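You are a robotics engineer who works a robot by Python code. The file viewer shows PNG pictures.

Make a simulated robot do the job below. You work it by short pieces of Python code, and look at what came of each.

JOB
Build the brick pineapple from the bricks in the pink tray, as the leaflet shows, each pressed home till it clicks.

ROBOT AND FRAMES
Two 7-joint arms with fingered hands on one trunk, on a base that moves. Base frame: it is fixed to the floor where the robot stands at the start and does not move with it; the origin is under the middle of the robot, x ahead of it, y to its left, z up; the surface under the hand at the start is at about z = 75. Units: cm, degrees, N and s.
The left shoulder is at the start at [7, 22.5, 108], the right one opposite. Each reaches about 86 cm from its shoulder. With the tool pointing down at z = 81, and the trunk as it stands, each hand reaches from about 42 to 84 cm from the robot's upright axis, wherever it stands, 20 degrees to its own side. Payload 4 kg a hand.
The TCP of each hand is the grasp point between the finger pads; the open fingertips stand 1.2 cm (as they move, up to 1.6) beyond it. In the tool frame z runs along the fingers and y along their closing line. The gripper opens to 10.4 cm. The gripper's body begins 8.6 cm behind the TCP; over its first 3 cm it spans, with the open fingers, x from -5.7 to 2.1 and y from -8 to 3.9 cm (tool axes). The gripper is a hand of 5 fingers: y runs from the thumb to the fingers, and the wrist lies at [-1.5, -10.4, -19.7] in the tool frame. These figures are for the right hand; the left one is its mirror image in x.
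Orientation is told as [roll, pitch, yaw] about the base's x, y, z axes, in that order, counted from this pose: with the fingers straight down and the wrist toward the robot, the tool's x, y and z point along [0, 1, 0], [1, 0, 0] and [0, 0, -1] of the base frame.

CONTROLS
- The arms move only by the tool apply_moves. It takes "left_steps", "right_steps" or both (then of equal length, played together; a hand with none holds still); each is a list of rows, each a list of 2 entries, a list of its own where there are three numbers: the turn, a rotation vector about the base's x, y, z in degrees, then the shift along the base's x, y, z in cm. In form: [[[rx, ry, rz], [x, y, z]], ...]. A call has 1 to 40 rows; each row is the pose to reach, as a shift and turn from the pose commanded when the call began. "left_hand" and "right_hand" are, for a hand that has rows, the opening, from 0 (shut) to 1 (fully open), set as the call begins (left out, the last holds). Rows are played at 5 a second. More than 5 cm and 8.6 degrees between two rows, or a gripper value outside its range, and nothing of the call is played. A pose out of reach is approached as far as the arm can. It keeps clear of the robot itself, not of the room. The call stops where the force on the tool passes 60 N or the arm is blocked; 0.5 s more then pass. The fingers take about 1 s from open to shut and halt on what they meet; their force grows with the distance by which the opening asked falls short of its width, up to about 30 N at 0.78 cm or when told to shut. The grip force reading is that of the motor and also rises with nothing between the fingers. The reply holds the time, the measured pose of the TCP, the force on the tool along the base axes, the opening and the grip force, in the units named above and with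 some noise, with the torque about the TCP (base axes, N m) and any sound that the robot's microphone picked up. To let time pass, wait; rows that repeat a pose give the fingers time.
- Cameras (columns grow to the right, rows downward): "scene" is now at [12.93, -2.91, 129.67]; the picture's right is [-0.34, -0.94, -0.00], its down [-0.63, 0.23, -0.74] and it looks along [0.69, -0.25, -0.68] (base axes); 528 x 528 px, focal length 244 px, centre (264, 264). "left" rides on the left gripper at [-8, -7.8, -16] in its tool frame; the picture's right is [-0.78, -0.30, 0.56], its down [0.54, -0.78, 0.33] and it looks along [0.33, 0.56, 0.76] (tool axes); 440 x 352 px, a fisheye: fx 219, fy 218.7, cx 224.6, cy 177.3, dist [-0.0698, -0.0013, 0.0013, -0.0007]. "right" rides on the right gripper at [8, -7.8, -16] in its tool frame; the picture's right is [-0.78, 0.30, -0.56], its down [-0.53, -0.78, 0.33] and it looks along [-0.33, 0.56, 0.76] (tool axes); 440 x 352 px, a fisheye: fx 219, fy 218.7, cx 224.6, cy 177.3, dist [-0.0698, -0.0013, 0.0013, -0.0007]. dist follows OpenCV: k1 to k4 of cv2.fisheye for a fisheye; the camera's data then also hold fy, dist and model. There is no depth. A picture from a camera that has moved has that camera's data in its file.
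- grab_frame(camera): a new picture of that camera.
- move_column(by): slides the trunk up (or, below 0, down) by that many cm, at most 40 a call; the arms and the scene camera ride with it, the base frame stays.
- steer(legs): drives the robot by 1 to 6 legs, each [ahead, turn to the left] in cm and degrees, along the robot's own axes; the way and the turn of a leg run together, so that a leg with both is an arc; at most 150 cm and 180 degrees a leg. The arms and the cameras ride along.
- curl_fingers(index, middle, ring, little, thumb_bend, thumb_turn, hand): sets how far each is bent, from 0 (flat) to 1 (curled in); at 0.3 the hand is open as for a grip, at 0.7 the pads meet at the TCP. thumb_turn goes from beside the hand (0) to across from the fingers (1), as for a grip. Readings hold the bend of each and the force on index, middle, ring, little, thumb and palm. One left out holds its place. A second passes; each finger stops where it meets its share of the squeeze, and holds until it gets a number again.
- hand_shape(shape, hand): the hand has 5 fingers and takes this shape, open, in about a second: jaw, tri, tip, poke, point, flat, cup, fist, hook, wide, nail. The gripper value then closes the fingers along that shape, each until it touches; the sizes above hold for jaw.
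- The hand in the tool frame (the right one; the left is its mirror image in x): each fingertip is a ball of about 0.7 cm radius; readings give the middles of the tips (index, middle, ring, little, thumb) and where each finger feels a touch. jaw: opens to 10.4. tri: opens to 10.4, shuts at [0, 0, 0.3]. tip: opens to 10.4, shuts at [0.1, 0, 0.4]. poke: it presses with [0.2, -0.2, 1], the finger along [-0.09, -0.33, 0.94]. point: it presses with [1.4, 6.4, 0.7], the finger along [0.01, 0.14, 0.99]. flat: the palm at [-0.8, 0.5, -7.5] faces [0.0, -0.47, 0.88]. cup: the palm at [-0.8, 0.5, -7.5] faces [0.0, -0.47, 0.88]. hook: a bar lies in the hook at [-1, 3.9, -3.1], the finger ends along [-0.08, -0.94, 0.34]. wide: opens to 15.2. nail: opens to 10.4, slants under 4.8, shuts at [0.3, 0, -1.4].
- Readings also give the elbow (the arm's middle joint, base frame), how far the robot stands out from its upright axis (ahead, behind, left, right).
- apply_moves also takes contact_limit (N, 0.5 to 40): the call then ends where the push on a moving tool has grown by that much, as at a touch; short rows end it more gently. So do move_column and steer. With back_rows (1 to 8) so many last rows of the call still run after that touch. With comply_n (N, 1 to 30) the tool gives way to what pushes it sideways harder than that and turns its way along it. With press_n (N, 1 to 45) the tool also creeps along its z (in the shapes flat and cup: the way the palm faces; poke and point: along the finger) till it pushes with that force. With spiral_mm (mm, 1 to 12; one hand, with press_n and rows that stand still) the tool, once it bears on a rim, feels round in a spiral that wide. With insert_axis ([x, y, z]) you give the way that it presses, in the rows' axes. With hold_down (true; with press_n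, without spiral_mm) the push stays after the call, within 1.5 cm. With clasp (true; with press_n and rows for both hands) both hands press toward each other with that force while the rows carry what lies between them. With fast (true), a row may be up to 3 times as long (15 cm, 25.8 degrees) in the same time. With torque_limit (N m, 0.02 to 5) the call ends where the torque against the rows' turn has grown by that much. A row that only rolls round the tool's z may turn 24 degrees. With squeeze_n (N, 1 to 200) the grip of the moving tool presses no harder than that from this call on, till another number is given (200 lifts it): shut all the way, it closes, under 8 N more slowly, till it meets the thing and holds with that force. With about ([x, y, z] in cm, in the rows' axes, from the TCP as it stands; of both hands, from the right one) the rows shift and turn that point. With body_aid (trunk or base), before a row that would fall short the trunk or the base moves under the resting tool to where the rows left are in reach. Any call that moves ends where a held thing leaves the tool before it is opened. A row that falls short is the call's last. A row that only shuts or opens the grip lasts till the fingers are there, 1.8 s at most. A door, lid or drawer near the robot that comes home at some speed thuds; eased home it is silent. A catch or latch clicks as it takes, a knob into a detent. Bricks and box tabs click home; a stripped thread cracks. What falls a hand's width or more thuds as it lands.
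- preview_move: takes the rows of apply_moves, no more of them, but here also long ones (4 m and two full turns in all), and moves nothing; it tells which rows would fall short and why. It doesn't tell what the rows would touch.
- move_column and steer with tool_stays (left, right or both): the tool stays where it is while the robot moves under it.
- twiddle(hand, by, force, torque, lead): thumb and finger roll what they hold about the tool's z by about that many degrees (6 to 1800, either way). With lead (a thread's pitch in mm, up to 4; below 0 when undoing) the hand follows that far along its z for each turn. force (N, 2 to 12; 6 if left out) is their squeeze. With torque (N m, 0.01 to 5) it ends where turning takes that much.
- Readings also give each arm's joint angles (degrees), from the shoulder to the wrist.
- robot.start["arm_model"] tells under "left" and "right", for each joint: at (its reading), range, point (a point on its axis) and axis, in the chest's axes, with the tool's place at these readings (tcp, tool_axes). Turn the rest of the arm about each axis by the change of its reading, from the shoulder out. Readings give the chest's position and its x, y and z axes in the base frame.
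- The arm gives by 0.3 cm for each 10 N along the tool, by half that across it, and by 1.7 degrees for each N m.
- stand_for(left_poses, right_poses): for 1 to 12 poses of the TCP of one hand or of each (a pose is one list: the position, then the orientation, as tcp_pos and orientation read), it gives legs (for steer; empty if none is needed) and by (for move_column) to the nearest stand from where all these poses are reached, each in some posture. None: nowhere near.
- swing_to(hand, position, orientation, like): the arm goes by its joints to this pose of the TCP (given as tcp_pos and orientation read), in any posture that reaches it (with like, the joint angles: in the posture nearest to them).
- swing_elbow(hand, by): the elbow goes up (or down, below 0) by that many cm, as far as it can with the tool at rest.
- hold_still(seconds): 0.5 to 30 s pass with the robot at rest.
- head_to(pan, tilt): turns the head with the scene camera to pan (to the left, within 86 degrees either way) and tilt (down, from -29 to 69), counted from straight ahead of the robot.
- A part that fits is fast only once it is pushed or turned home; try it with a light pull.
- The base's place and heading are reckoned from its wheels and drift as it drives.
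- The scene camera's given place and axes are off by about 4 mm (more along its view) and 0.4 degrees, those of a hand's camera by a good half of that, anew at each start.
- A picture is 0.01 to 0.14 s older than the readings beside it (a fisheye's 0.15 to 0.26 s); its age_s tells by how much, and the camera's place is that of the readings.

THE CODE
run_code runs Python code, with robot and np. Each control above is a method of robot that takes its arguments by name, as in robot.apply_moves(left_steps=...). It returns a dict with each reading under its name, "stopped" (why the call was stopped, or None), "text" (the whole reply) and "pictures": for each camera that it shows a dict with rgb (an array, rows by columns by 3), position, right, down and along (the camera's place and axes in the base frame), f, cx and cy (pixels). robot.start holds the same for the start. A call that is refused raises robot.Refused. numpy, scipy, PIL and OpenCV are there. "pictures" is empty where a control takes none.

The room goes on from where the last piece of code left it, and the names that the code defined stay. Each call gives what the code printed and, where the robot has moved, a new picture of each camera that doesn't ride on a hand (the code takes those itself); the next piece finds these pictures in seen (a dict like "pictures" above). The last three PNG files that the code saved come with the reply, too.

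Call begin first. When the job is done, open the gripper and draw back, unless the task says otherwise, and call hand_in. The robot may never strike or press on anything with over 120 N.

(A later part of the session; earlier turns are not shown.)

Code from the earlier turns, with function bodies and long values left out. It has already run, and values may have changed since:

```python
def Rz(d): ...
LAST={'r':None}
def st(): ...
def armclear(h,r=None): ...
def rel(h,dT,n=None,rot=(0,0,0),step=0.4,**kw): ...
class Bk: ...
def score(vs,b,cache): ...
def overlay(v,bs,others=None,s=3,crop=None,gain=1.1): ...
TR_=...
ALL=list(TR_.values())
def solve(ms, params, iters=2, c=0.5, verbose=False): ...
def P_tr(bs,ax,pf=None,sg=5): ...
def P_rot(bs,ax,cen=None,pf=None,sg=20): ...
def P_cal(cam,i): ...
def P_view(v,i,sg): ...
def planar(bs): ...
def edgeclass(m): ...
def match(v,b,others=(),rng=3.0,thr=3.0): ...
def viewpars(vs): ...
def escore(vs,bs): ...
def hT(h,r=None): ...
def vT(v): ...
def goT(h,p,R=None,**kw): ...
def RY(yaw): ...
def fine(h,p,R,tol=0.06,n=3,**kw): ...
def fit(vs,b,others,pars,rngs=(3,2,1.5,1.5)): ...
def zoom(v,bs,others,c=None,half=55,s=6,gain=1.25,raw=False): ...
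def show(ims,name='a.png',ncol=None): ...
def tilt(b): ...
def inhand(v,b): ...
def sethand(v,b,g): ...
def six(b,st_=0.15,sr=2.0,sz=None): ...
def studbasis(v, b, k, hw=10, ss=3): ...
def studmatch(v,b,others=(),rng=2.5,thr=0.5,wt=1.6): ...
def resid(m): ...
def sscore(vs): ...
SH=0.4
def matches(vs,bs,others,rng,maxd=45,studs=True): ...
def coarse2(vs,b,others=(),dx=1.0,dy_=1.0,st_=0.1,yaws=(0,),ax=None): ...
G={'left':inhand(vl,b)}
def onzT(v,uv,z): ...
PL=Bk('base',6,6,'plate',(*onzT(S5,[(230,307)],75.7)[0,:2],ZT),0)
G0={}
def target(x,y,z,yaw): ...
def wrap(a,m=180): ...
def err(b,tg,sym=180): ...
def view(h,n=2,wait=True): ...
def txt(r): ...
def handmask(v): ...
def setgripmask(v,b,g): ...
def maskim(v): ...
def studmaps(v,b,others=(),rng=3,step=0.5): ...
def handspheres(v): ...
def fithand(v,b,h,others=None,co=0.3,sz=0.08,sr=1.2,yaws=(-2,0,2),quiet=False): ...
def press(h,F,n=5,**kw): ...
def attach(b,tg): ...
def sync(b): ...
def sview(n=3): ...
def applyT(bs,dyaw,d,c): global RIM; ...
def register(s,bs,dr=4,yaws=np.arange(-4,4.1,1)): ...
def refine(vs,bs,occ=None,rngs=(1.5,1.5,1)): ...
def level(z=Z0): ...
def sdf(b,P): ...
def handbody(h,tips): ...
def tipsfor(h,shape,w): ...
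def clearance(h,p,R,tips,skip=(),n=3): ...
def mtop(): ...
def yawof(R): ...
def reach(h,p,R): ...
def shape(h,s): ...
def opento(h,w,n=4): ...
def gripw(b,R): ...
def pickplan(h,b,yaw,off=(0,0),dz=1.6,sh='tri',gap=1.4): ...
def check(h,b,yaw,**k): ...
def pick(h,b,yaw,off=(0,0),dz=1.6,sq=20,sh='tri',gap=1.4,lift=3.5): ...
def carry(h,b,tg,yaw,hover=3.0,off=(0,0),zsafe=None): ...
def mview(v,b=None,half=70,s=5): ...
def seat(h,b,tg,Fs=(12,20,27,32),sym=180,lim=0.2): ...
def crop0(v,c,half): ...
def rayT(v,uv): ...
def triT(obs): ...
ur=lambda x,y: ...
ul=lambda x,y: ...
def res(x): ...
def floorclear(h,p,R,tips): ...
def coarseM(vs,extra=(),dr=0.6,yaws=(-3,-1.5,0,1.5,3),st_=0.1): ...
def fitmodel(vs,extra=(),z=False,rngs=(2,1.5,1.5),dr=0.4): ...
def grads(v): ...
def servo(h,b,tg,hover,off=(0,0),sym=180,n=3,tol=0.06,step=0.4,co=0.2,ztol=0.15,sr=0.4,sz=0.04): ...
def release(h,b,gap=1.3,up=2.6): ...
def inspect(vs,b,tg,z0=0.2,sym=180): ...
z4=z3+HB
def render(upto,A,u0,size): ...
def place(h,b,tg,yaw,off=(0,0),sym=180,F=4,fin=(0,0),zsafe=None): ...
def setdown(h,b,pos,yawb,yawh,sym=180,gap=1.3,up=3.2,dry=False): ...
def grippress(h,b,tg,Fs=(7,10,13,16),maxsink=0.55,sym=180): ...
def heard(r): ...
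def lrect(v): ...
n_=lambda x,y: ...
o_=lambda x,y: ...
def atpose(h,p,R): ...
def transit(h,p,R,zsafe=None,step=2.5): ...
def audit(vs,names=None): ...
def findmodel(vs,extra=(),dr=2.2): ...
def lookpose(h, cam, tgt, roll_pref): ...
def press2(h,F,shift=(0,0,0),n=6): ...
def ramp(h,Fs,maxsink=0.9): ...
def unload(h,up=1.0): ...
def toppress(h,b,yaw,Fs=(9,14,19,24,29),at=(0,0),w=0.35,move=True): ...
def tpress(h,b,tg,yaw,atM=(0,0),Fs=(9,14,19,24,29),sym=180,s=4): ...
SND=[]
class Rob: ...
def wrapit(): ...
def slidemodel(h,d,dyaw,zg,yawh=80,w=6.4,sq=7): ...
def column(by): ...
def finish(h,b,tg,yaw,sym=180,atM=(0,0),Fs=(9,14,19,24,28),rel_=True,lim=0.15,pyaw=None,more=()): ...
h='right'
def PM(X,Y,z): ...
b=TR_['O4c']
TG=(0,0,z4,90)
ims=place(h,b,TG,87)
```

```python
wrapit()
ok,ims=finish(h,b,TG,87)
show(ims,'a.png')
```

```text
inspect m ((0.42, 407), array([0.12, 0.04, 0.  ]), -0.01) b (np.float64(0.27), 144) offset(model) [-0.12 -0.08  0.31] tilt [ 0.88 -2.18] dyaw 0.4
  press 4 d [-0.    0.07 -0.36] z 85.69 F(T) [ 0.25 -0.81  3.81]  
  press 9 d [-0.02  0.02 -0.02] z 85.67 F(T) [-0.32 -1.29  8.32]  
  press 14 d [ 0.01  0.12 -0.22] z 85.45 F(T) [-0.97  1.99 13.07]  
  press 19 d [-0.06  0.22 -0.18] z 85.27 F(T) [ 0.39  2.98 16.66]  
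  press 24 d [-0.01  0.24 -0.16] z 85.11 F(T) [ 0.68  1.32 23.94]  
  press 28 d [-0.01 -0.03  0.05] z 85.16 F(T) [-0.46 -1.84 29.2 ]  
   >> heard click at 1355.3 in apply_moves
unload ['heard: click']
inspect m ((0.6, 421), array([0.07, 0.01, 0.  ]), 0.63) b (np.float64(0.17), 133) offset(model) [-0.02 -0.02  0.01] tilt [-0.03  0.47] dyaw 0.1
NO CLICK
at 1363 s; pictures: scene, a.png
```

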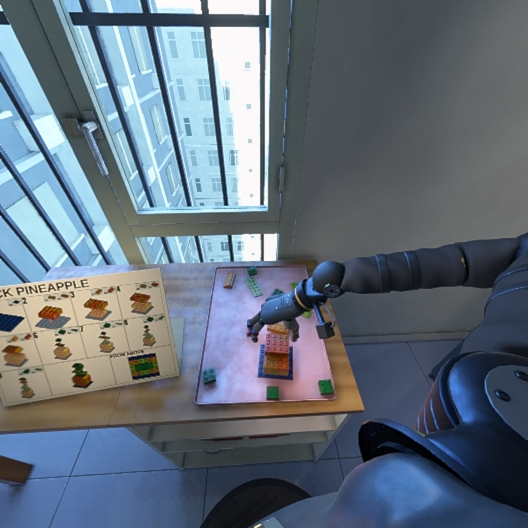

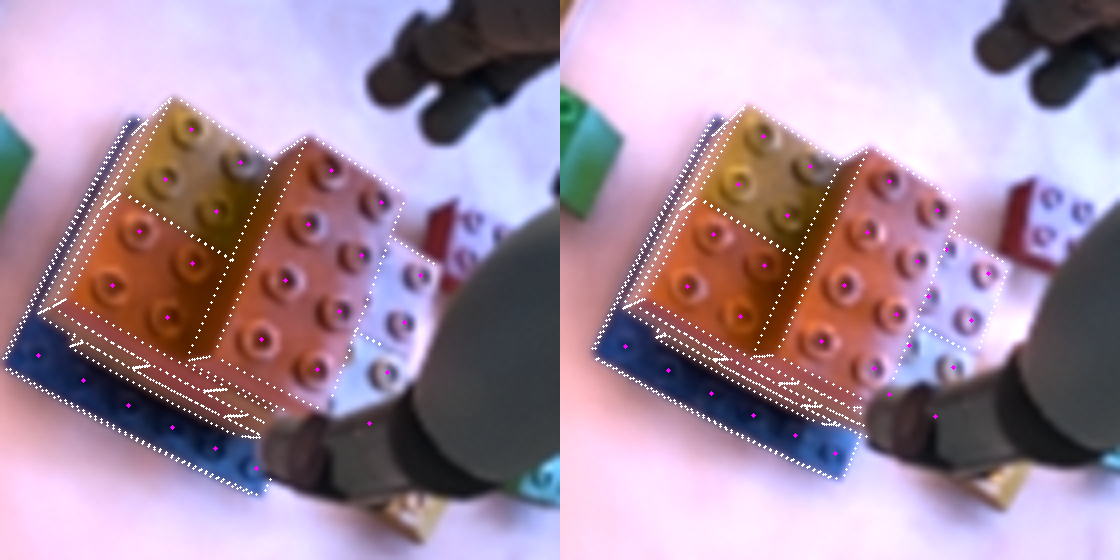

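```python
wrapit()
attach(b,TG)
v=view(h); print(fitmodel([v],ALL,dr=0.6),PL.p,PL.yaw); audit([v],['O4c','O3a','Y3a'])
im0=mview(v,b,s=4)
b=TR_['YSa']; TG=(-2,0,z4,90)
print(b.p,b.yaw,b.h,b.S)
for off in [(0,0),(0.3,0)]:
    check(h,b,72,dz=1.55,off=off)
show([im0],'a.png')
```

```text
((0.44, 551), array([0.02, 0.01, 0.  ]), 0.04) [ 71.23 -21.33  75.47] 173.701490728332
Y3a (np.float64(0.55), 68) [0.09 0.11 0.25] [0.64 0.8 ] 0.4
O3a (np.float64(0.44), 76) [-0.06 -0.01 -0.2 ] [-0.19 -0.75] -0.4
O4c (np.float64(0.17), 132) [0.   0.   0.03] [-0.14  0.29] -0.0
[ 81.85 -22.63  75.47] -107.63424247063301 1.92 [[-2.4 -0.8]
 [-0.8 -0.8]
 [ 0.8 -0.8]
 [ 2.4 -0.8]]
YSa right 72 w 6.4 [(0.8, 'R2'), (1.46, 'G2b'), (3.41, 'Y3b')] every row is in reach
YSa right 72 w 6.4 [(0.71, 'R2'), (1.73, 'G2b'), (3.12, 'Y3b')] every row is in reach
at 1363 s; pictures: scene, a.png
```

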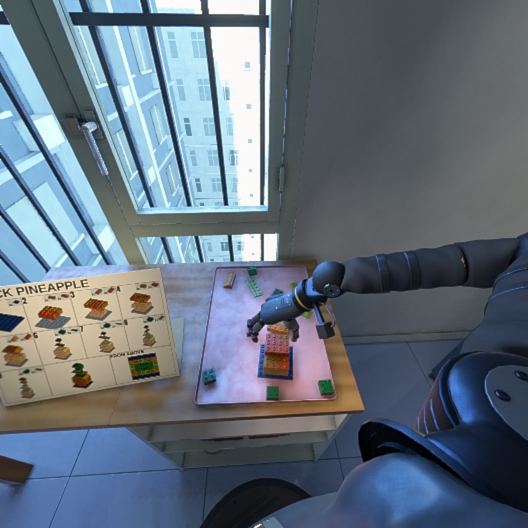

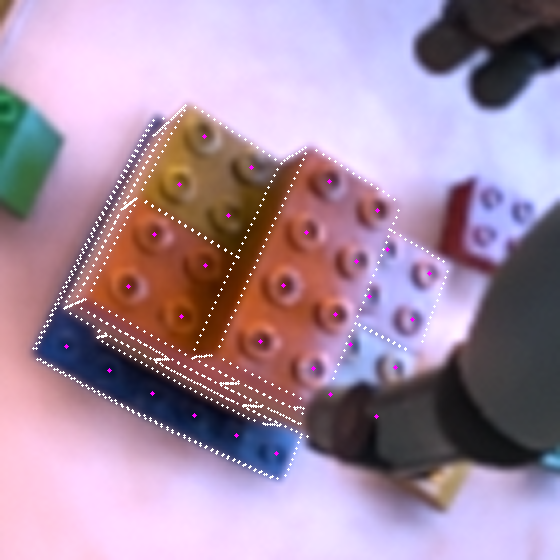

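```python
wrapit()
ims=pick(h,b,72,off=(0.3,0),dz=1.45,sq=14)
show(ims,'a.png')
```

```text
look (np.float64(0.23), 177) [-0.01  0.03  0.  ] -107.4 open 7.88
gripped (np.float64(0.22), 108) [-0.41 -0.07  1.4 ] yaw off 0.7 w 5.76 [7.2, 6.3, 0.0, 0.0, 13.6, 0.0]
inhand (np.float64(0.12), 109) [-0.38 -0.09  1.34] tilt [0.44 0.02] yaw -106.85
at 1376 s; pictures: scene, a.png
```

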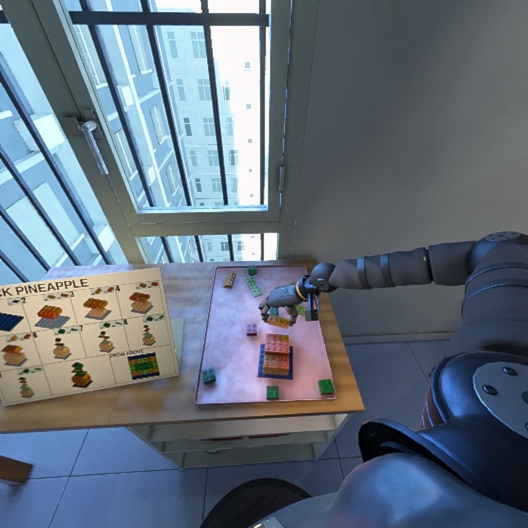

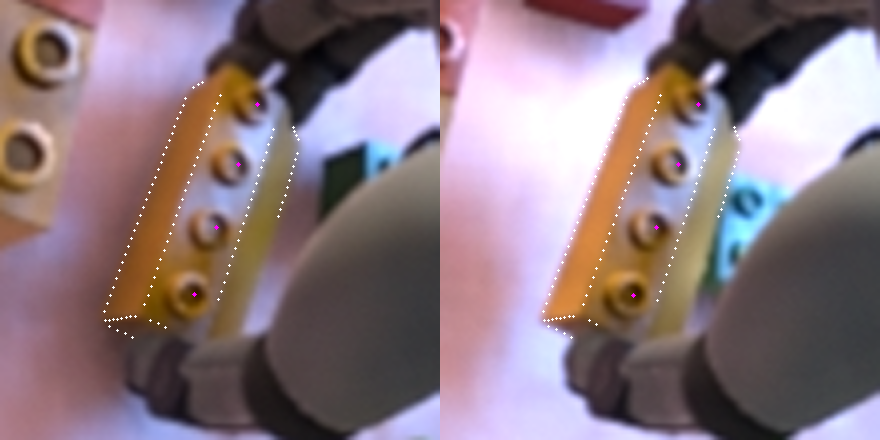

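```python
wrapit()
ims=place(h,b,TG,84,off=(-0.25,0),sym=360,fin=(-0.03,0))
show(ims,'a.png')
```

```text
servo m (0.36, 568) [-0.02 -0.01] -0.1 | b 0.27 114 [-0.36 -0.1   1.31] tilt [ 0.04 -1.  ] | err(model) [ 0.24 -0.01 -2.97] 0.3
servo m (0.4, 536) [0.06 0.08] -0.18 | b 0.19 117 [-0.34 -0.12  1.31] tilt [-0.19 -0.57] | err(model) [ 0.21 -0.03 -2.67] 0.0
servo m (0.43, 547) [-0.  0.] 0.0 | b 0.18 114 [-0.33 -0.13  1.29] tilt [-0.16 -0.58] | err(model) [ 0.2  -0.04 -2.69] 0.0
servo m (0.47, 570) [ 0.07 -0.04] 0.19 | b 0.14 84 [-0.36 -0.13  1.3 ] tilt [-0.09 -0.85] | err(model) [ 0.25 -0.01 -0.77] -0.6
servo m (0.45, 558) [-0.01  0.01] 0.02 | b 0.13 85 [-0.35 -0.13  1.29] tilt [-0.09 -0.8 ] | err(model) [ 0.26 -0.03 -0.77] -0.4
servo m (0.52, 539) [-0.01 -0.  ] -0.11 | b 0.17 84 [-0.35 -0.12  1.3 ] tilt [-0.01 -0.78] | err(model) [ 0.01 -0.03 -0.66] 0.1
press 4 d [-0.05  0.09 -0.33] z 83.61 F [-0.09, -0.32, 2.42] [0.1, -0.5, 4.0] o [-0.3, 0.3, 63.7] []
servo m (0.51, 539) [-0.02 -0.02] -0.14 | b 0.22 83 [-0.37 -0.15  1.3 ] tilt [-0.2  -0.86] | err(model) [ 0.04 -0.   -0.36] 0.1
at 1387 s; pictures: scene, a.png
```

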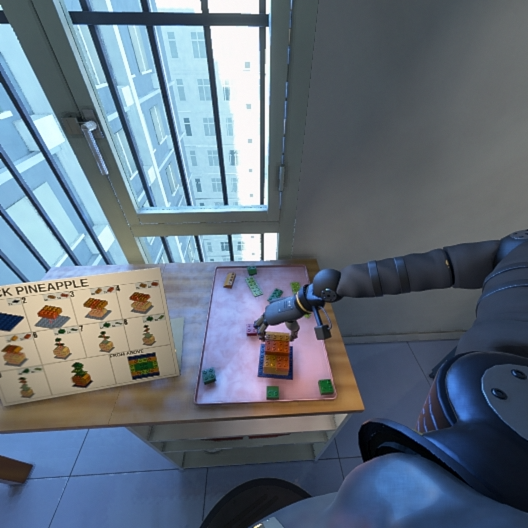

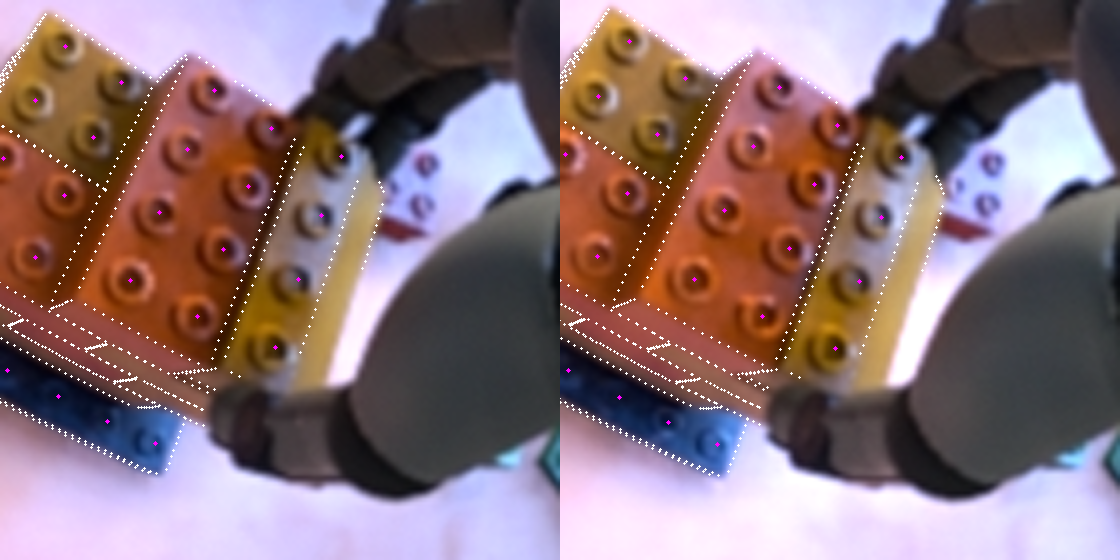

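```python
wrapit()
ok=grippress(h,b,TG,Fs=(8,12),sym=360)
v=servo(h,b,TG,0,sym=360,n=0); im0=mview(v,b,s=4)
unload(h,0)
release(h,b)
v1=view(h); d=inspect([v1],b,TG,0.25,360)
show([im0,mview(v1,b,s=4)],'a.png')
```

```text
press 8 d [-0.05 -0.05 -0.04] z 83.57 F [-0.36, -1.75, 6.81] [0.9, 0.0, 7.2] o [-0.4, 0.1, 63.7] []
press 12 d [-0.07  0.04 -0.13] z 83.44 F [0.07, -1.83, 10.32] [0.1, 0.0, 11.0] o [-0.4, 0.0, 63.7] []
servo m (0.58, 548) [-0.05  0.  ] -0.06 | b 0.22 82 [-0.42 -0.17  1.3 ] tilt [ 0.13 -1.06] | err(model) [ 0.07  0.02 -0.27] 0.4
inspect m ((0.42, 540), array([-0.01,  0.02,  0.  ]), 0.07) b (np.float64(0.21), 135) offset(model) [-0.09 -0.09  0.17] tilt [ 1.2  -1.01] dyaw 0.2
at 1396 s; pictures: scene, a.png
```

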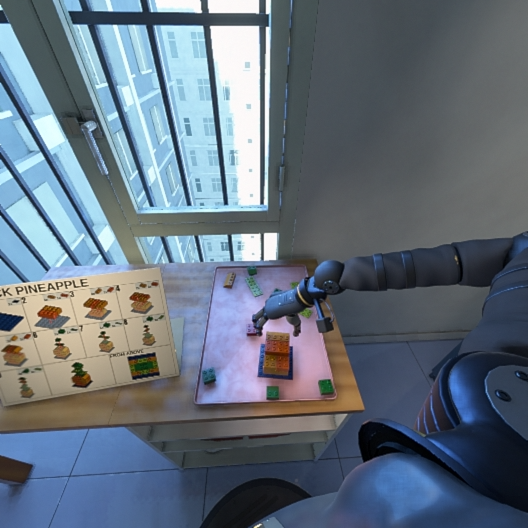

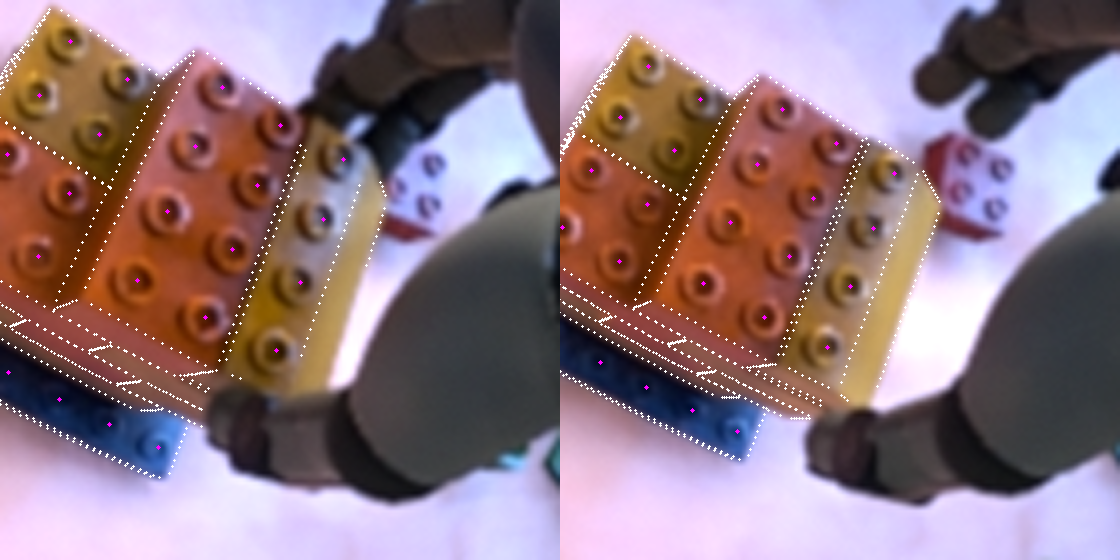

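```python
wrapit()
def toppress2(h,b,yaw,Fs,at=(0,0),sh='tip',w=0.2,ztop=None):
    R=RY(yaw+wrap(b.yaw-yaw,90)); top_=b.W(np.array([[at[0],at[1],b.h+SH if ztop is None else ztop]]))[0]
    transit(h,top_+[0,0,2.6],R,zsafe=top_[2]+2.6)
    shape(h,sh); opento(h,w,6); r=st(); t=np.array(r[h+'_fingertips']); print('tips',t[[0,1,4]].round(2).tolist())
    c=(t[0]+t[4])/2 if sh=='tip' else (t[0]/2+t[1]/2+t[4])/2
    p=top_+[0,0,1.5]-R[:,1]*c[1]-R[:,0]*c[0]
    fine(h,p,R,contact_limit=3)
    n0=len(SND)
    r,ex,f=press2(h,4); ok='click' in ex or ramp(h,Fs)
    v=view(h); print('ff',LAST['r'][h+'_finger forces'],v['tips'][[0,1,4]].round(2).tolist()); unload(h,1.5)
    snd=[str(s) for s in SND[n0:]]; print('sounds',snd)
    return bool(snd) and 'click' in snd[-1],v
def after(h,b,tg,ok,sym=180,s=4,z0=0.0):
    rel(h,[0,0,1.2],step=0.6); opento(h,8); v2=view(h)
    p,y=target(*tg); b.p=p
    coarseM([v2],ALL,1.0,yaws=np.arange(-6,6.1,1.5),st_=0.125); d=inspect([v2],b,tg,z0,sym)
    if ok: attach(b,tg)
    print('clicked' if ok else 'NO CLICK'); return mview(v2,b,s=s)
print(SND[-3:])
b.R=Rz(b.yaw); p,y=target(*TG); b.p=p+[0,0,0.25]
ok,v=toppress2(h,b,84,(9,14,19,24,28),at=(0,-0.62))
im0=mview(v,b,s=4); im1=after(h,b,TG,ok,360)
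show([im0,im1],'a.png')
```

```text
[(1233.4, 'apply_moves', 'click'), (1299.7, 'apply_moves', 'click'), (1355.3, 'apply_moves', 'click')]
tips [[0.15, 0.16, 0.27], [-0.9, -0.36, -5.1], [-0.16, -0.94, 0.4]]
  press 4 d [-0.08 -0.05 -0.29] z 85.63 F(T) [-0.72 -0.34  3.48]  
  press 9 d [0.01 0.03 0.  ] z 85.63 F(T) [-0.22 -1.89  8.65]  
  press 14 d [-0.01 -0.03 -0.05] z 85.58 F(T) [-1.24 -1.5  14.3 ]  
  press 19 d [ 0.13  0.06 -0.06] z 85.52 F(T) [-0.98 -3.2  17.88]  
  press 24 d [-0.04 -0.04 -0.04] z 85.48 F(T) [-1.26 -4.23 23.34]  
   >> heard click at 1416.7 in apply_moves
  press 28 d [-0.23 -0.17 -0.2 ] z 85.28 F(T) [-3.35 -5.42 28.44] heard: click 
ff [0.0, 0.1, 0.0, 0.0, 38.9, 0.0] [[0.18, 0.09, 0.31], [-0.93, -0.25, -5.87], [-0.44, -0.5, 0.27]]
sounds ["(1416.7, 'apply_moves', 'click')"]
inspect m ((0.42, 509), array([-0.03,  0.03,  0.  ]), 0.54) b (np.float64(0.32), 129) offset(model) [-0.02  0.01  0.04] tilt [0.72 0.34] dyaw 0.2
clicked
at 1425 s; pictures: scene, a.png
```

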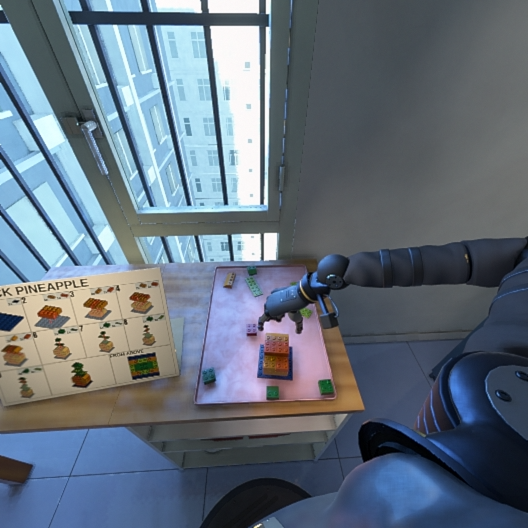

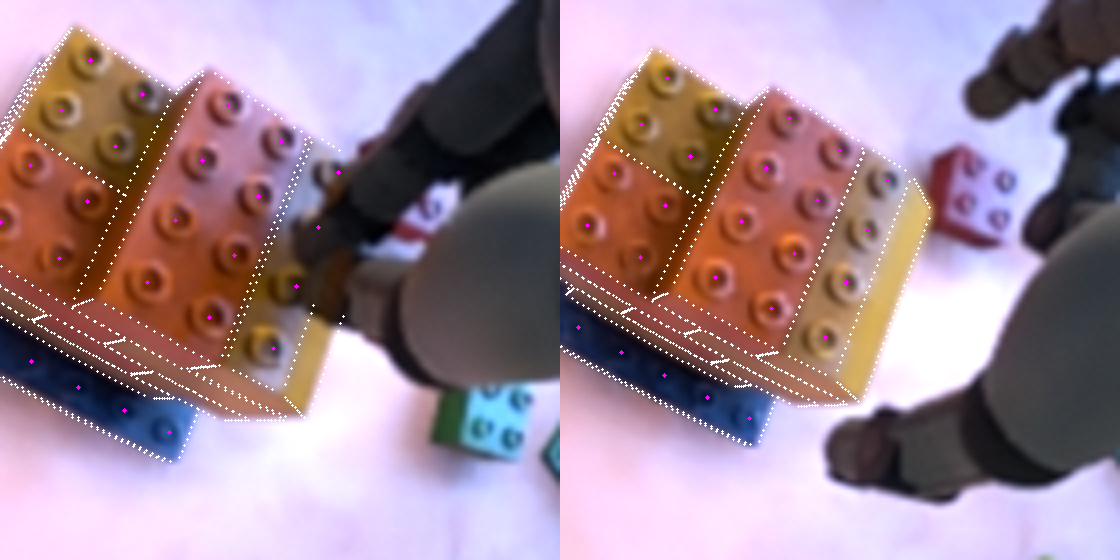

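```python
wrapit()
shape(h,'tri')
b=TR_['YSb']; TG=(2,0,z4,-90)
print(PL.p,PL.yaw,b.p,b.yaw,st()['chest position'])
transit(h,np.array([88,-15,96.]),RY(30))
armclear(h)
# high side is local -y
check(h,b,-10,dz=1.45,off=(-0.3,0))
```

```text
[ 71.07 -21.13  75.47] 173.93803664967717 [102.64  -5.95  75.47] -9.985584845538442 [18.33, -25.68, 120.35]
right elbow [ 71.03 -51.64 119.29] wrist [ 79.68 -21.62 115.8 ] forearm-leaf 32.5 cam-leaf 22.9 hand-leaf 23.3 q [86.0, 61.8, -94.1, 111.0, 54.7, -60.3, 57.9]
YSb right -10 w 6.4 [(1.63, 'rim'), (3.41, 'GSb'), (3.54, 'L6')] every row is in reach
at 1431 s; pictures: scene
```

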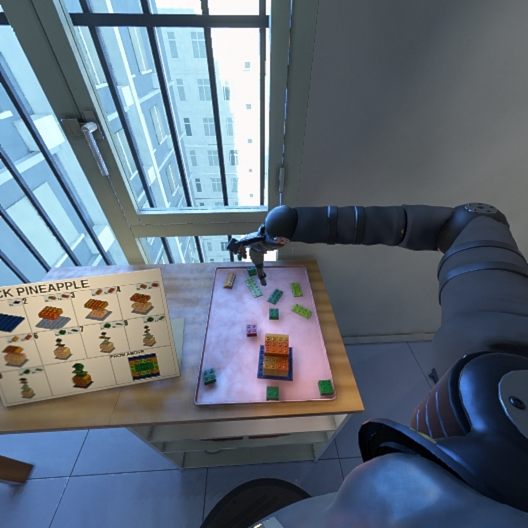

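```python
wrapit()
ims=pick(h,b,-10,off=(-0.3,0),dz=1.45,sq=14)
armclear(h)
show(ims,'a.png')
```

```text
look (np.float64(0.3), 129) [-0.28  0.05  0.  ] -10.4 open 7.82
gripped (np.float64(0.41), 79) [ 0.16 -0.26  1.49] yaw off -0.0 w 5.84 [5.9, 7.8, 0.0, 0.0, 13.6, 0.0]
inhand (np.float64(0.16), 82) [ 0.27 -0.26  1.38] tilt [ 1.76 -1.2 ] yaw -10.05
right elbow [ 73.83 -28.66 110.53] wrist [ 91.89  -6.03 100.25] forearm-leaf 16.2 cam-leaf 14.8 hand-leaf 16.2 q [71.8, 20.1, -94.2, 45.7, 45.6, -60.0, 82.8]
at 1446 s; pictures: scene, a.png
```

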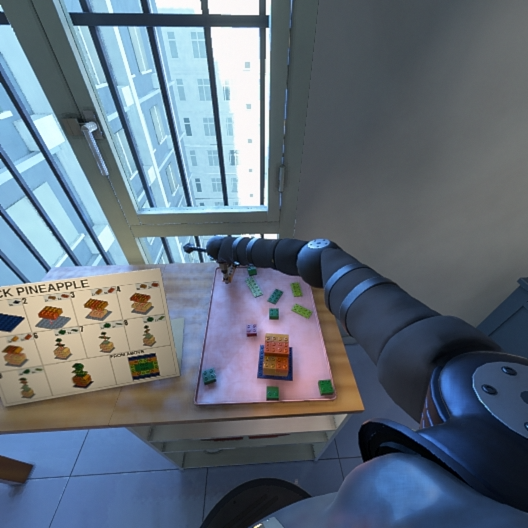

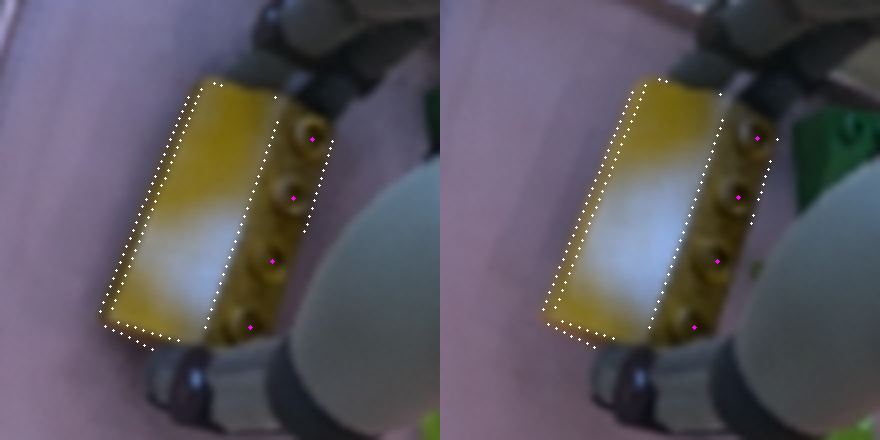

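```python
wrapit()
transit(h,np.array([86,-16,90.]),RY(60))
ims=place(h,b,TG,84,off=(0.25,0),sym=360,fin=(0.03,0))
print(b.yaw,target(*TG)[1])
show(ims,'a.png')
```

```text
servo m (0.3, 360) [0.07 0.03] -0.22 | b 0.19 73 [ 0.25 -0.23  1.38] tilt [0.64 1.52] | err(model) [-0.41  0.01 -3.05] -0.3
servo m (0.32, 368) [-0.04 -0.05] 0.01 | b 0.56 77 [ 0.1  -0.18  1.49] tilt [ 0.73 -0.88] | err(model) [-0.01  0.11 -2.52] -1.1
servo m (0.34, 384) [-0.  0.] -0.06 | b 0.75 77 [ 0.09 -0.17  1.49] tilt [ 0.87 -0.97] | err(model) [ 0.    0.11 -2.52] -1.4
servo m (0.29, 325) [ 0.02 -0.02] 0.21 | b 0.5 79 [ 0.08 -0.16  1.51] tilt [ 1.07 -1.74] | err(model) [-0.2   0.03 -0.87] 0.6
servo m (0.3, 321) [0.01 0.01] 0.03 | b 0.45 82 [ 0.07 -0.16  1.51] tilt [ 1.06 -1.76] | err(model) [-0.19  0.02 -0.87] 0.8
servo m (0.24, 319) [-0.06 -0.12] -0.04 | b 0.59 79 [ 0.07 -0.15  1.51] tilt [ 0.93 -1.74] | err(model) [-0.05 -0.03 -0.53] 0.3
press 4 d [-0.01  0.15 -0.34] z 83.57 F [-0.06, -0.31, 2.22] [0.0, -1.9, 4.5] o [-0.6, 0.0, 63.1] []
servo m (0.28, 354) [0.05 0.12] 0.01 | b 0.71 81 [ 0.05 -0.15  1.52] tilt [ 1.05 -1.76] | err(model) [-0.04  0.   -0.17] 0.1
83.77817027209247 83.88267077131738
at 1461 s; pictures: scene, a.png
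```

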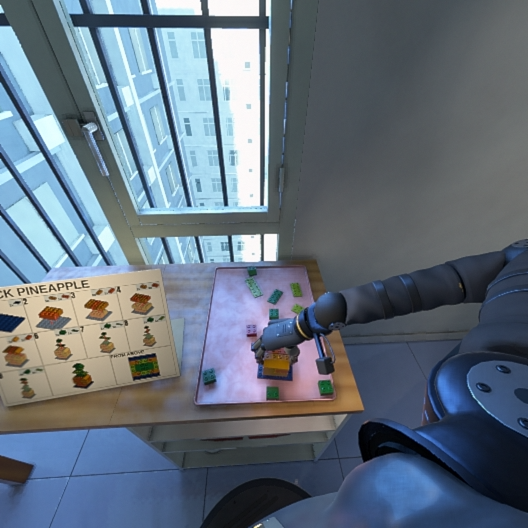

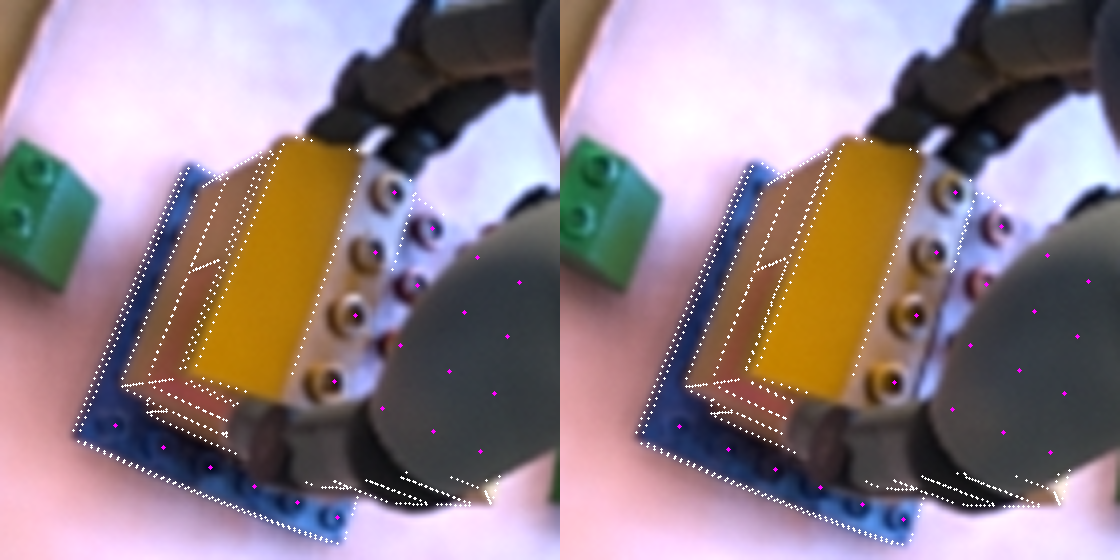

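```python
wrapit()
rel(h,[0,0,0.4],n=2)
v=view(h); 
Gbad=G[h]
sethand(v,b,Gbad); fitmodel([v],[b]+ALL)
imA=zoom(v,[b],[b],half=45,s=7)
g=(np.array([0.26,-0.24,1.38]),Gbad[1]); 
G[h]=G0[h]=g
sethand(v,b,g); imB0=zoom(v,[b],[b],half=45,s=7)
print(fithand(v,b,h,[b],co=0.0,sr=0.6,sz=0.03)); e,ey=err(b,TG,360); print(e@PL.R,ey)
imB=zoom(v,[b],[b],half=45,s=7)
show([imA,imB0,imB,zoom(v,[b],[b],half=45,s=7,raw=True)],'a.png',2)
```

```text
inhand (np.float64(0.27), 64) [ 0.13 -0.22  1.39] tilt [ 0.97 -1.81] yaw 83.78
(np.float64(0.27), 64)
[-0.13 -0.08 -0.57] 0.033965983080349815
at 1462 s; pictures: scene, a.png
```

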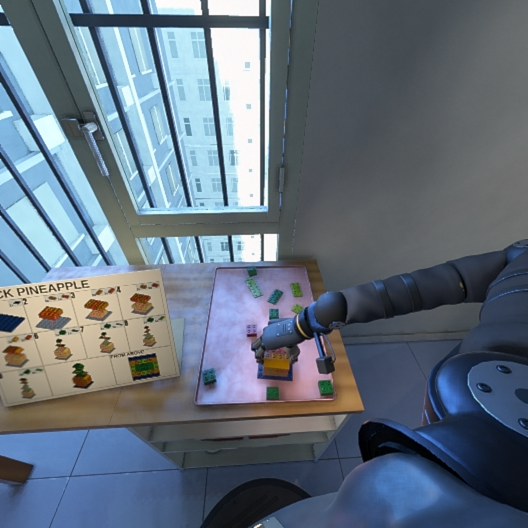

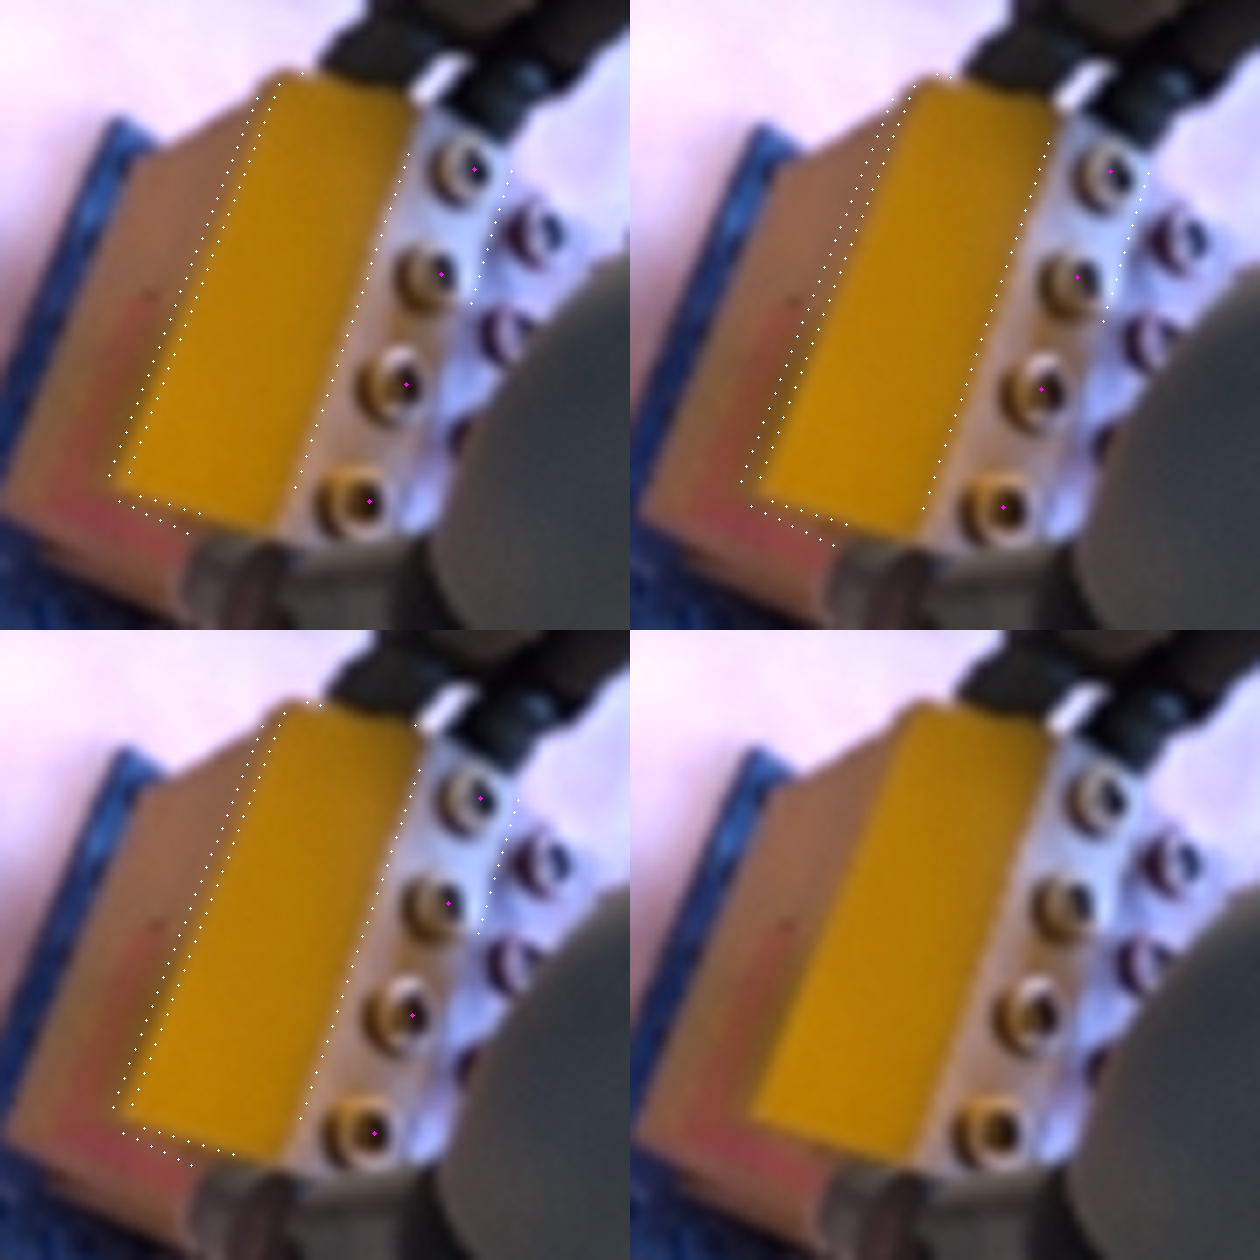

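```python
wrapit()
G[h]=G0[h]=(np.array([0.22,-0.23,1.38]),g[1])
rel(h,[0,0,0.12],n=1)
r=rel(h,PL.R@np.array([-0.3,-0.07,0]),n=3,contact_limit=2)
v=view(h); sethand(v,b,G[h]); print(fitmodel([v],[b]+ALL)); e,ey=err(b,TG,360); print(e@PL.R,ey)
im0=zoom(v,[b],[b],half=45,s=7,raw=True)
r,ex=press(h,4,6)
v=view(h); sethand(v,b,G[h]); print(fitmodel([v],[b]+ALL)); e,ey=err(b,TG,360); print(e@PL.R,ey)
show([im0,zoom(v,[b],[b],half=45,s=7,raw=True)],'a.png')
```

```text
((0.28, 371), array([-0.07,  0.07,  0.  ]), -0.44)
[ 0.03 -0.05 -0.67] -0.44892949986319763
press 4 d [ 0.09  0.07 -0.37] z 83.6 F [0.12, 0.44, 1.8] [0.1, 0.7, 3.5] o [-0.6, -0.3, 63.3] []
((0.39, 366), array([0.13, 0.02, 0.  ]), -0.36)
[-0.03 -0.02 -0.36] -0.8403243147656099
at 1466 s; pictures: scene, a.png
```

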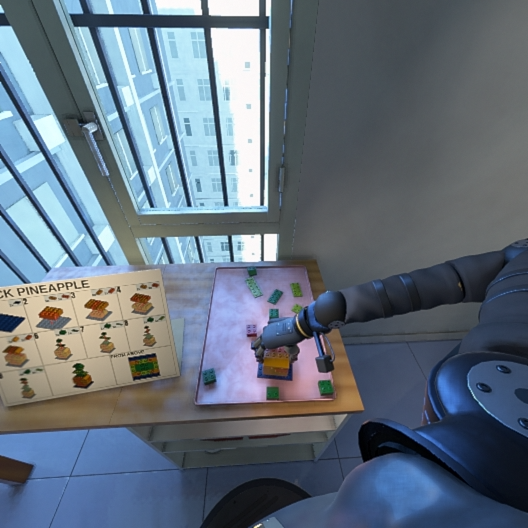

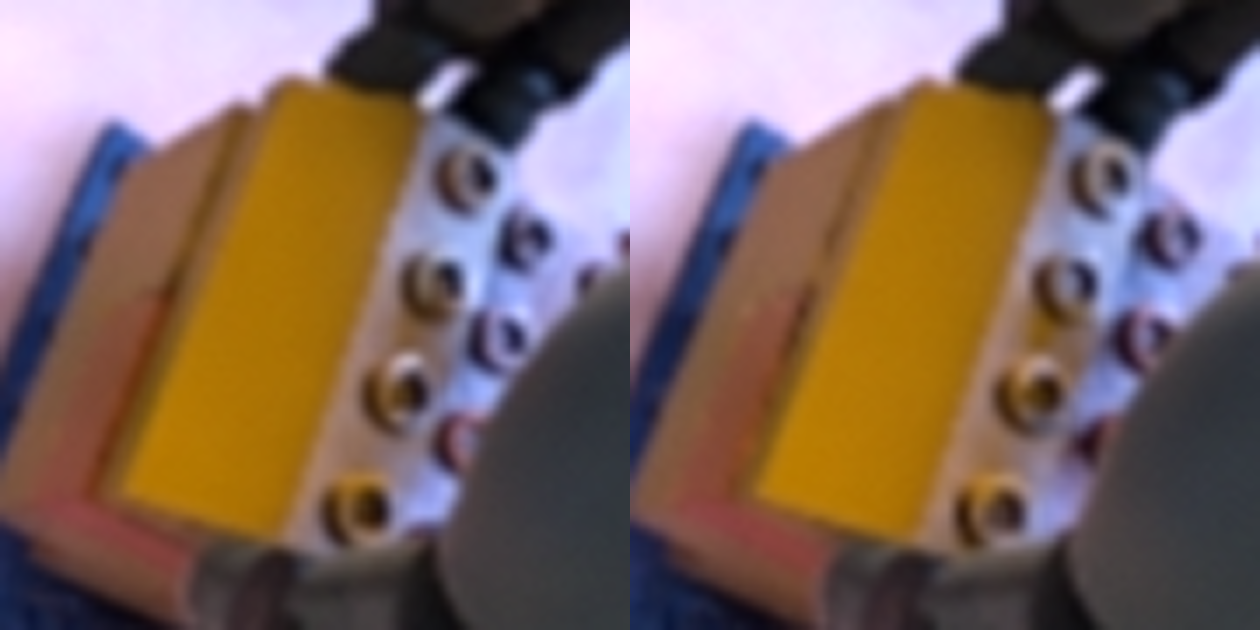

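```python
wrapit()
ok=grippress(h,b,TG,Fs=(8,12),sym=360)
v=view(h); sethand(v,b,G[h]); print(fitmodel([v],[b]+ALL)); e,ey=err(b,TG,360); print(e@PL.R,ey)
im0=zoom(v,[b],[b],half=45,s=7,raw=True)
unload(h,0)
release(h,b)
v1=view(h); d=inspect([v1],b,TG,0.25,360)
show([im0,mview(v1,b,half=45,s=7),zoom(v1,[b],[b],c=b.p,half=45,s=7,raw=True)],'a.png')
```

```text
press 8 d [-0.02  0.02 -0.05] z 83.55 F [0.1, -0.1, 7.08] [-1.3, -0.3, 6.8] o [-0.7, -0.3, 63.3] []
press 12 d [-0.11  0.08 -0.06] z 83.49 F [0.17, -0.91, 10.74] [0.2, -1.3, 13.8] o [-0.7, -0.1, 63.3] []
((0.37, 373), array([-0.04, -0.01,  0.  ]), 0.26)
[-0.07  0.05 -0.24] -0.57003922381557
inspect m ((0.25, 275), array([ 0.05, -0.02,  0.  ]), -0.36) b (np.float64(0.34), 120) offset(model) [-0.33 -0.17 -0.04] tilt [ 3.57 -3.74] dyaw 1.4
at 1475 s; pictures: scene, a.png
```

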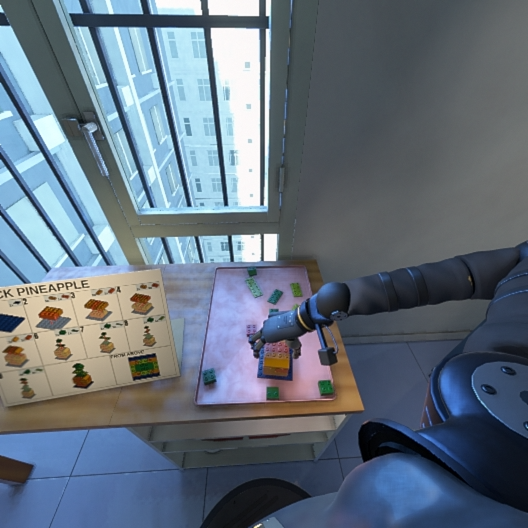

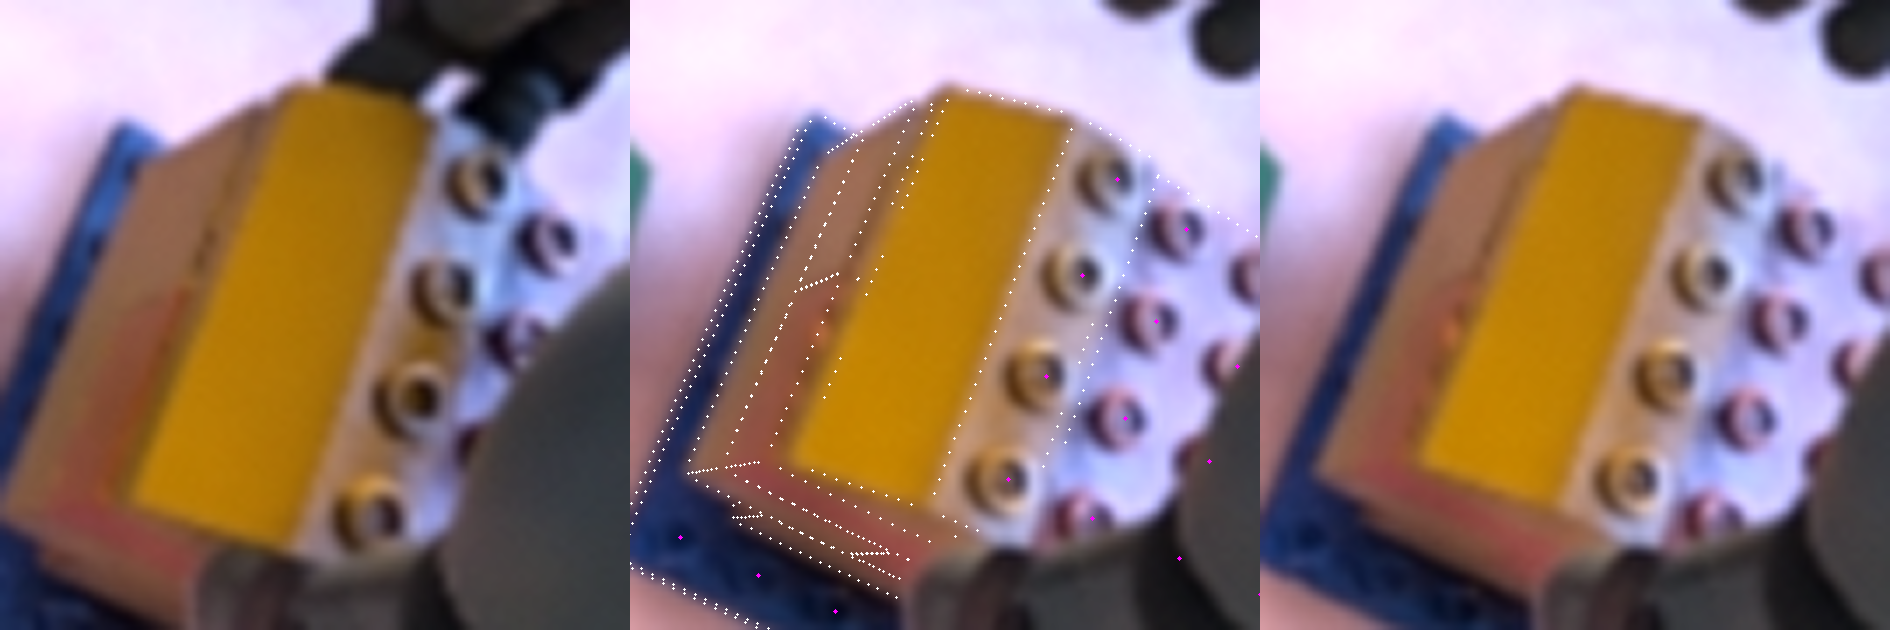

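```python
wrapit()
p,y=target(*TG); b.p=p+[0,0,0.28]; b.R=Rz(y)
ok,v=toppress2(h,b,84,(9,14,19,24,28),at=(0.5,-0.62))
im0=mview(v,b,s=4); im1=after(h,b,TG,ok,360)
show([im0,im1],'a.png')
```

```text
tips [[0.03, 3.18, 0.4], [-0.96, -0.34, -4.71], [0.1, -1.43, 0.31]]
  press 4 d [-0.13  0.04  0.06] z 85.79 F(T) [-0.03 -0.98  3.79]  
  press 9 d [ 0.    0.02 -0.02] z 85.77 F(T) [ 0.29 -0.78  8.61]  
  press 14 d [-0.05  0.07 -0.05] z 85.72 F(T) [ 0.21 -2.06 13.84]  
  press 19 d [-0.03 -0.02 -0.01] z 85.71 F(T) [ 1.   -2.02 17.95]  
  press 24 d [ 0.15 -0.16 -0.33] z 85.38 F(T) [-1.33 -4.33 22.41]  
  press 28 d [-0.23  0.13 -0.05] z 85.33 F(T) [-1.02 -3.08 26.05]  
ff [0.0, 0.1, 0.0, 0.1, 39.9, 0.0] [[0.13, 0.47, 0.44], [-0.89, -0.23, -5.87], [-0.18, -0.19, 0.19]]
sounds []
inspect m ((0.3, 320), array([0.05, 0.07, 0.  ]), 0.11) b (np.float64(0.89), 127) offset(model) [-0.21 -0.15 -0.22] tilt [ 2.02 -1.51] dyaw 0.9
NO CLICK
at 1503 s; pictures: scene, a.png
```

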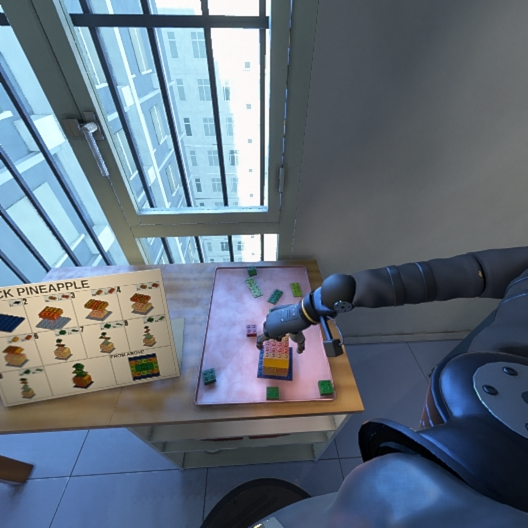

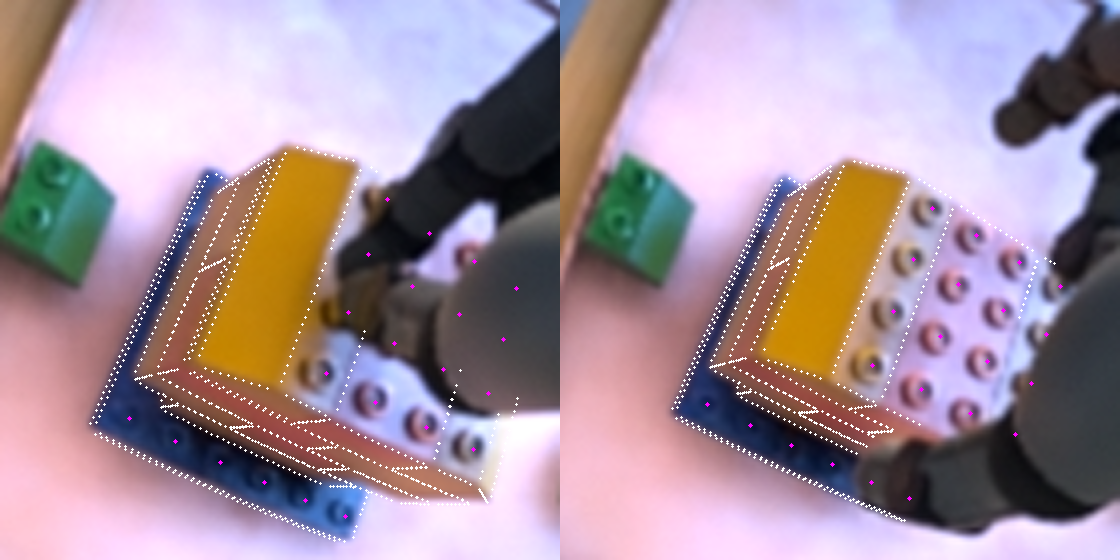

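```python
wrapit()
def toppress2(h,b,yaw,Fs,at=(0,0),sh='tip',w=0.2,ztop=None):
    R=RY(yaw+wrap(b.yaw-yaw,90)); top_=b.W(np.array([[at[0],at[1],b.h+SH if ztop is None else ztop]]))[0]
    transit(h,top_+[0,0,2.6],R,zsafe=top_[2]+2.6)
    shape(h,sh); opento(h,w,6)
    for i in range(4):
        r=st(); t=np.array(r[h+'_fingertips'])
        if t[0,1]-t[4,1]<w+1.9: break
        opento(h,w,4)
    print('tips',t[[0,1,4]].round(2).tolist())
    c=t[4]+[0,0.2,0] if sh=='tip' else (t[0]/2+t[1]/2+t[4])/2
    p=top_+[0,0,1.5]-R[:,1]*c[1]-R[:,0]*c[0]
    fine(h,p,R,contact_limit=3)
    n0=len(SND)
    r,ex,f=press2(h,4); ok='click' in ex or ramp(h,Fs)
    v=view(h); print('ff',LAST['r'][h+'_finger forces'],v['tips'][[0,1,4]].round(2).tolist()); unload(h,1.5)
    snd=[str(s) for s in SND[n0:]]; print('sounds',snd)
    return bool(snd) and 'click' in snd[-1],v
p,y=target(*TG); b.p=p+[0,0,0.15]; b.R=Rz(y)
ok,v=toppress2(h,b,84,(9,14,19,24,28),at=(0.25,-0.62))
im0=mview(v,b,s=4); im1=after(h,b,TG,ok,360)
show([im0,im1],'a.png')
```

```text
tips [[0.36, 0.21, 0.43], [-0.95, -0.36, -5.43], [-0.1, -0.59, 0.38]]
  press 4 d [ 0.03 -0.03 -0.57] z 85.15 F(T) [-0.07  0.37  1.81]  
  press 9 d [0.01 0.   0.14] z 85.29 F(T) [0.4  0.99 8.63]  
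  press 14 d [ 0.06 -0.03 -0.52] z 84.77 F(T) [ 0.12 -3.97 13.46]  
  press 19 d [-0.   -0.02 -0.01] z 84.76 F(T) [ 0.75 -3.57 18.81]  
  press 24 d [ 0.01 -0.02 -0.03] z 84.73 F(T) [-0.83 -4.1  24.59]  
  press 28 d [-0.05 -0.05  0.02] z 84.75 F(T) [-0.65 -3.99 28.16]  
ff [10.7, 0.0, 0.0, 0.0, 32.1, 0.1] [[0.56, -1.18, -0.28], [-0.9, -0.23, -5.82], [-0.66, 0.33, -0.26]]
sounds []
inspect m ((0.3, 299), array([-0.01,  0.02,  0.  ]), -0.4) b (np.float64(0.85), 124) offset(model) [-0.24 -0.17 -0.22] tilt [ 2.72 -1.71] dyaw 1.3
NO CLICK
at 1529 s; pictures: scene, a.png
```

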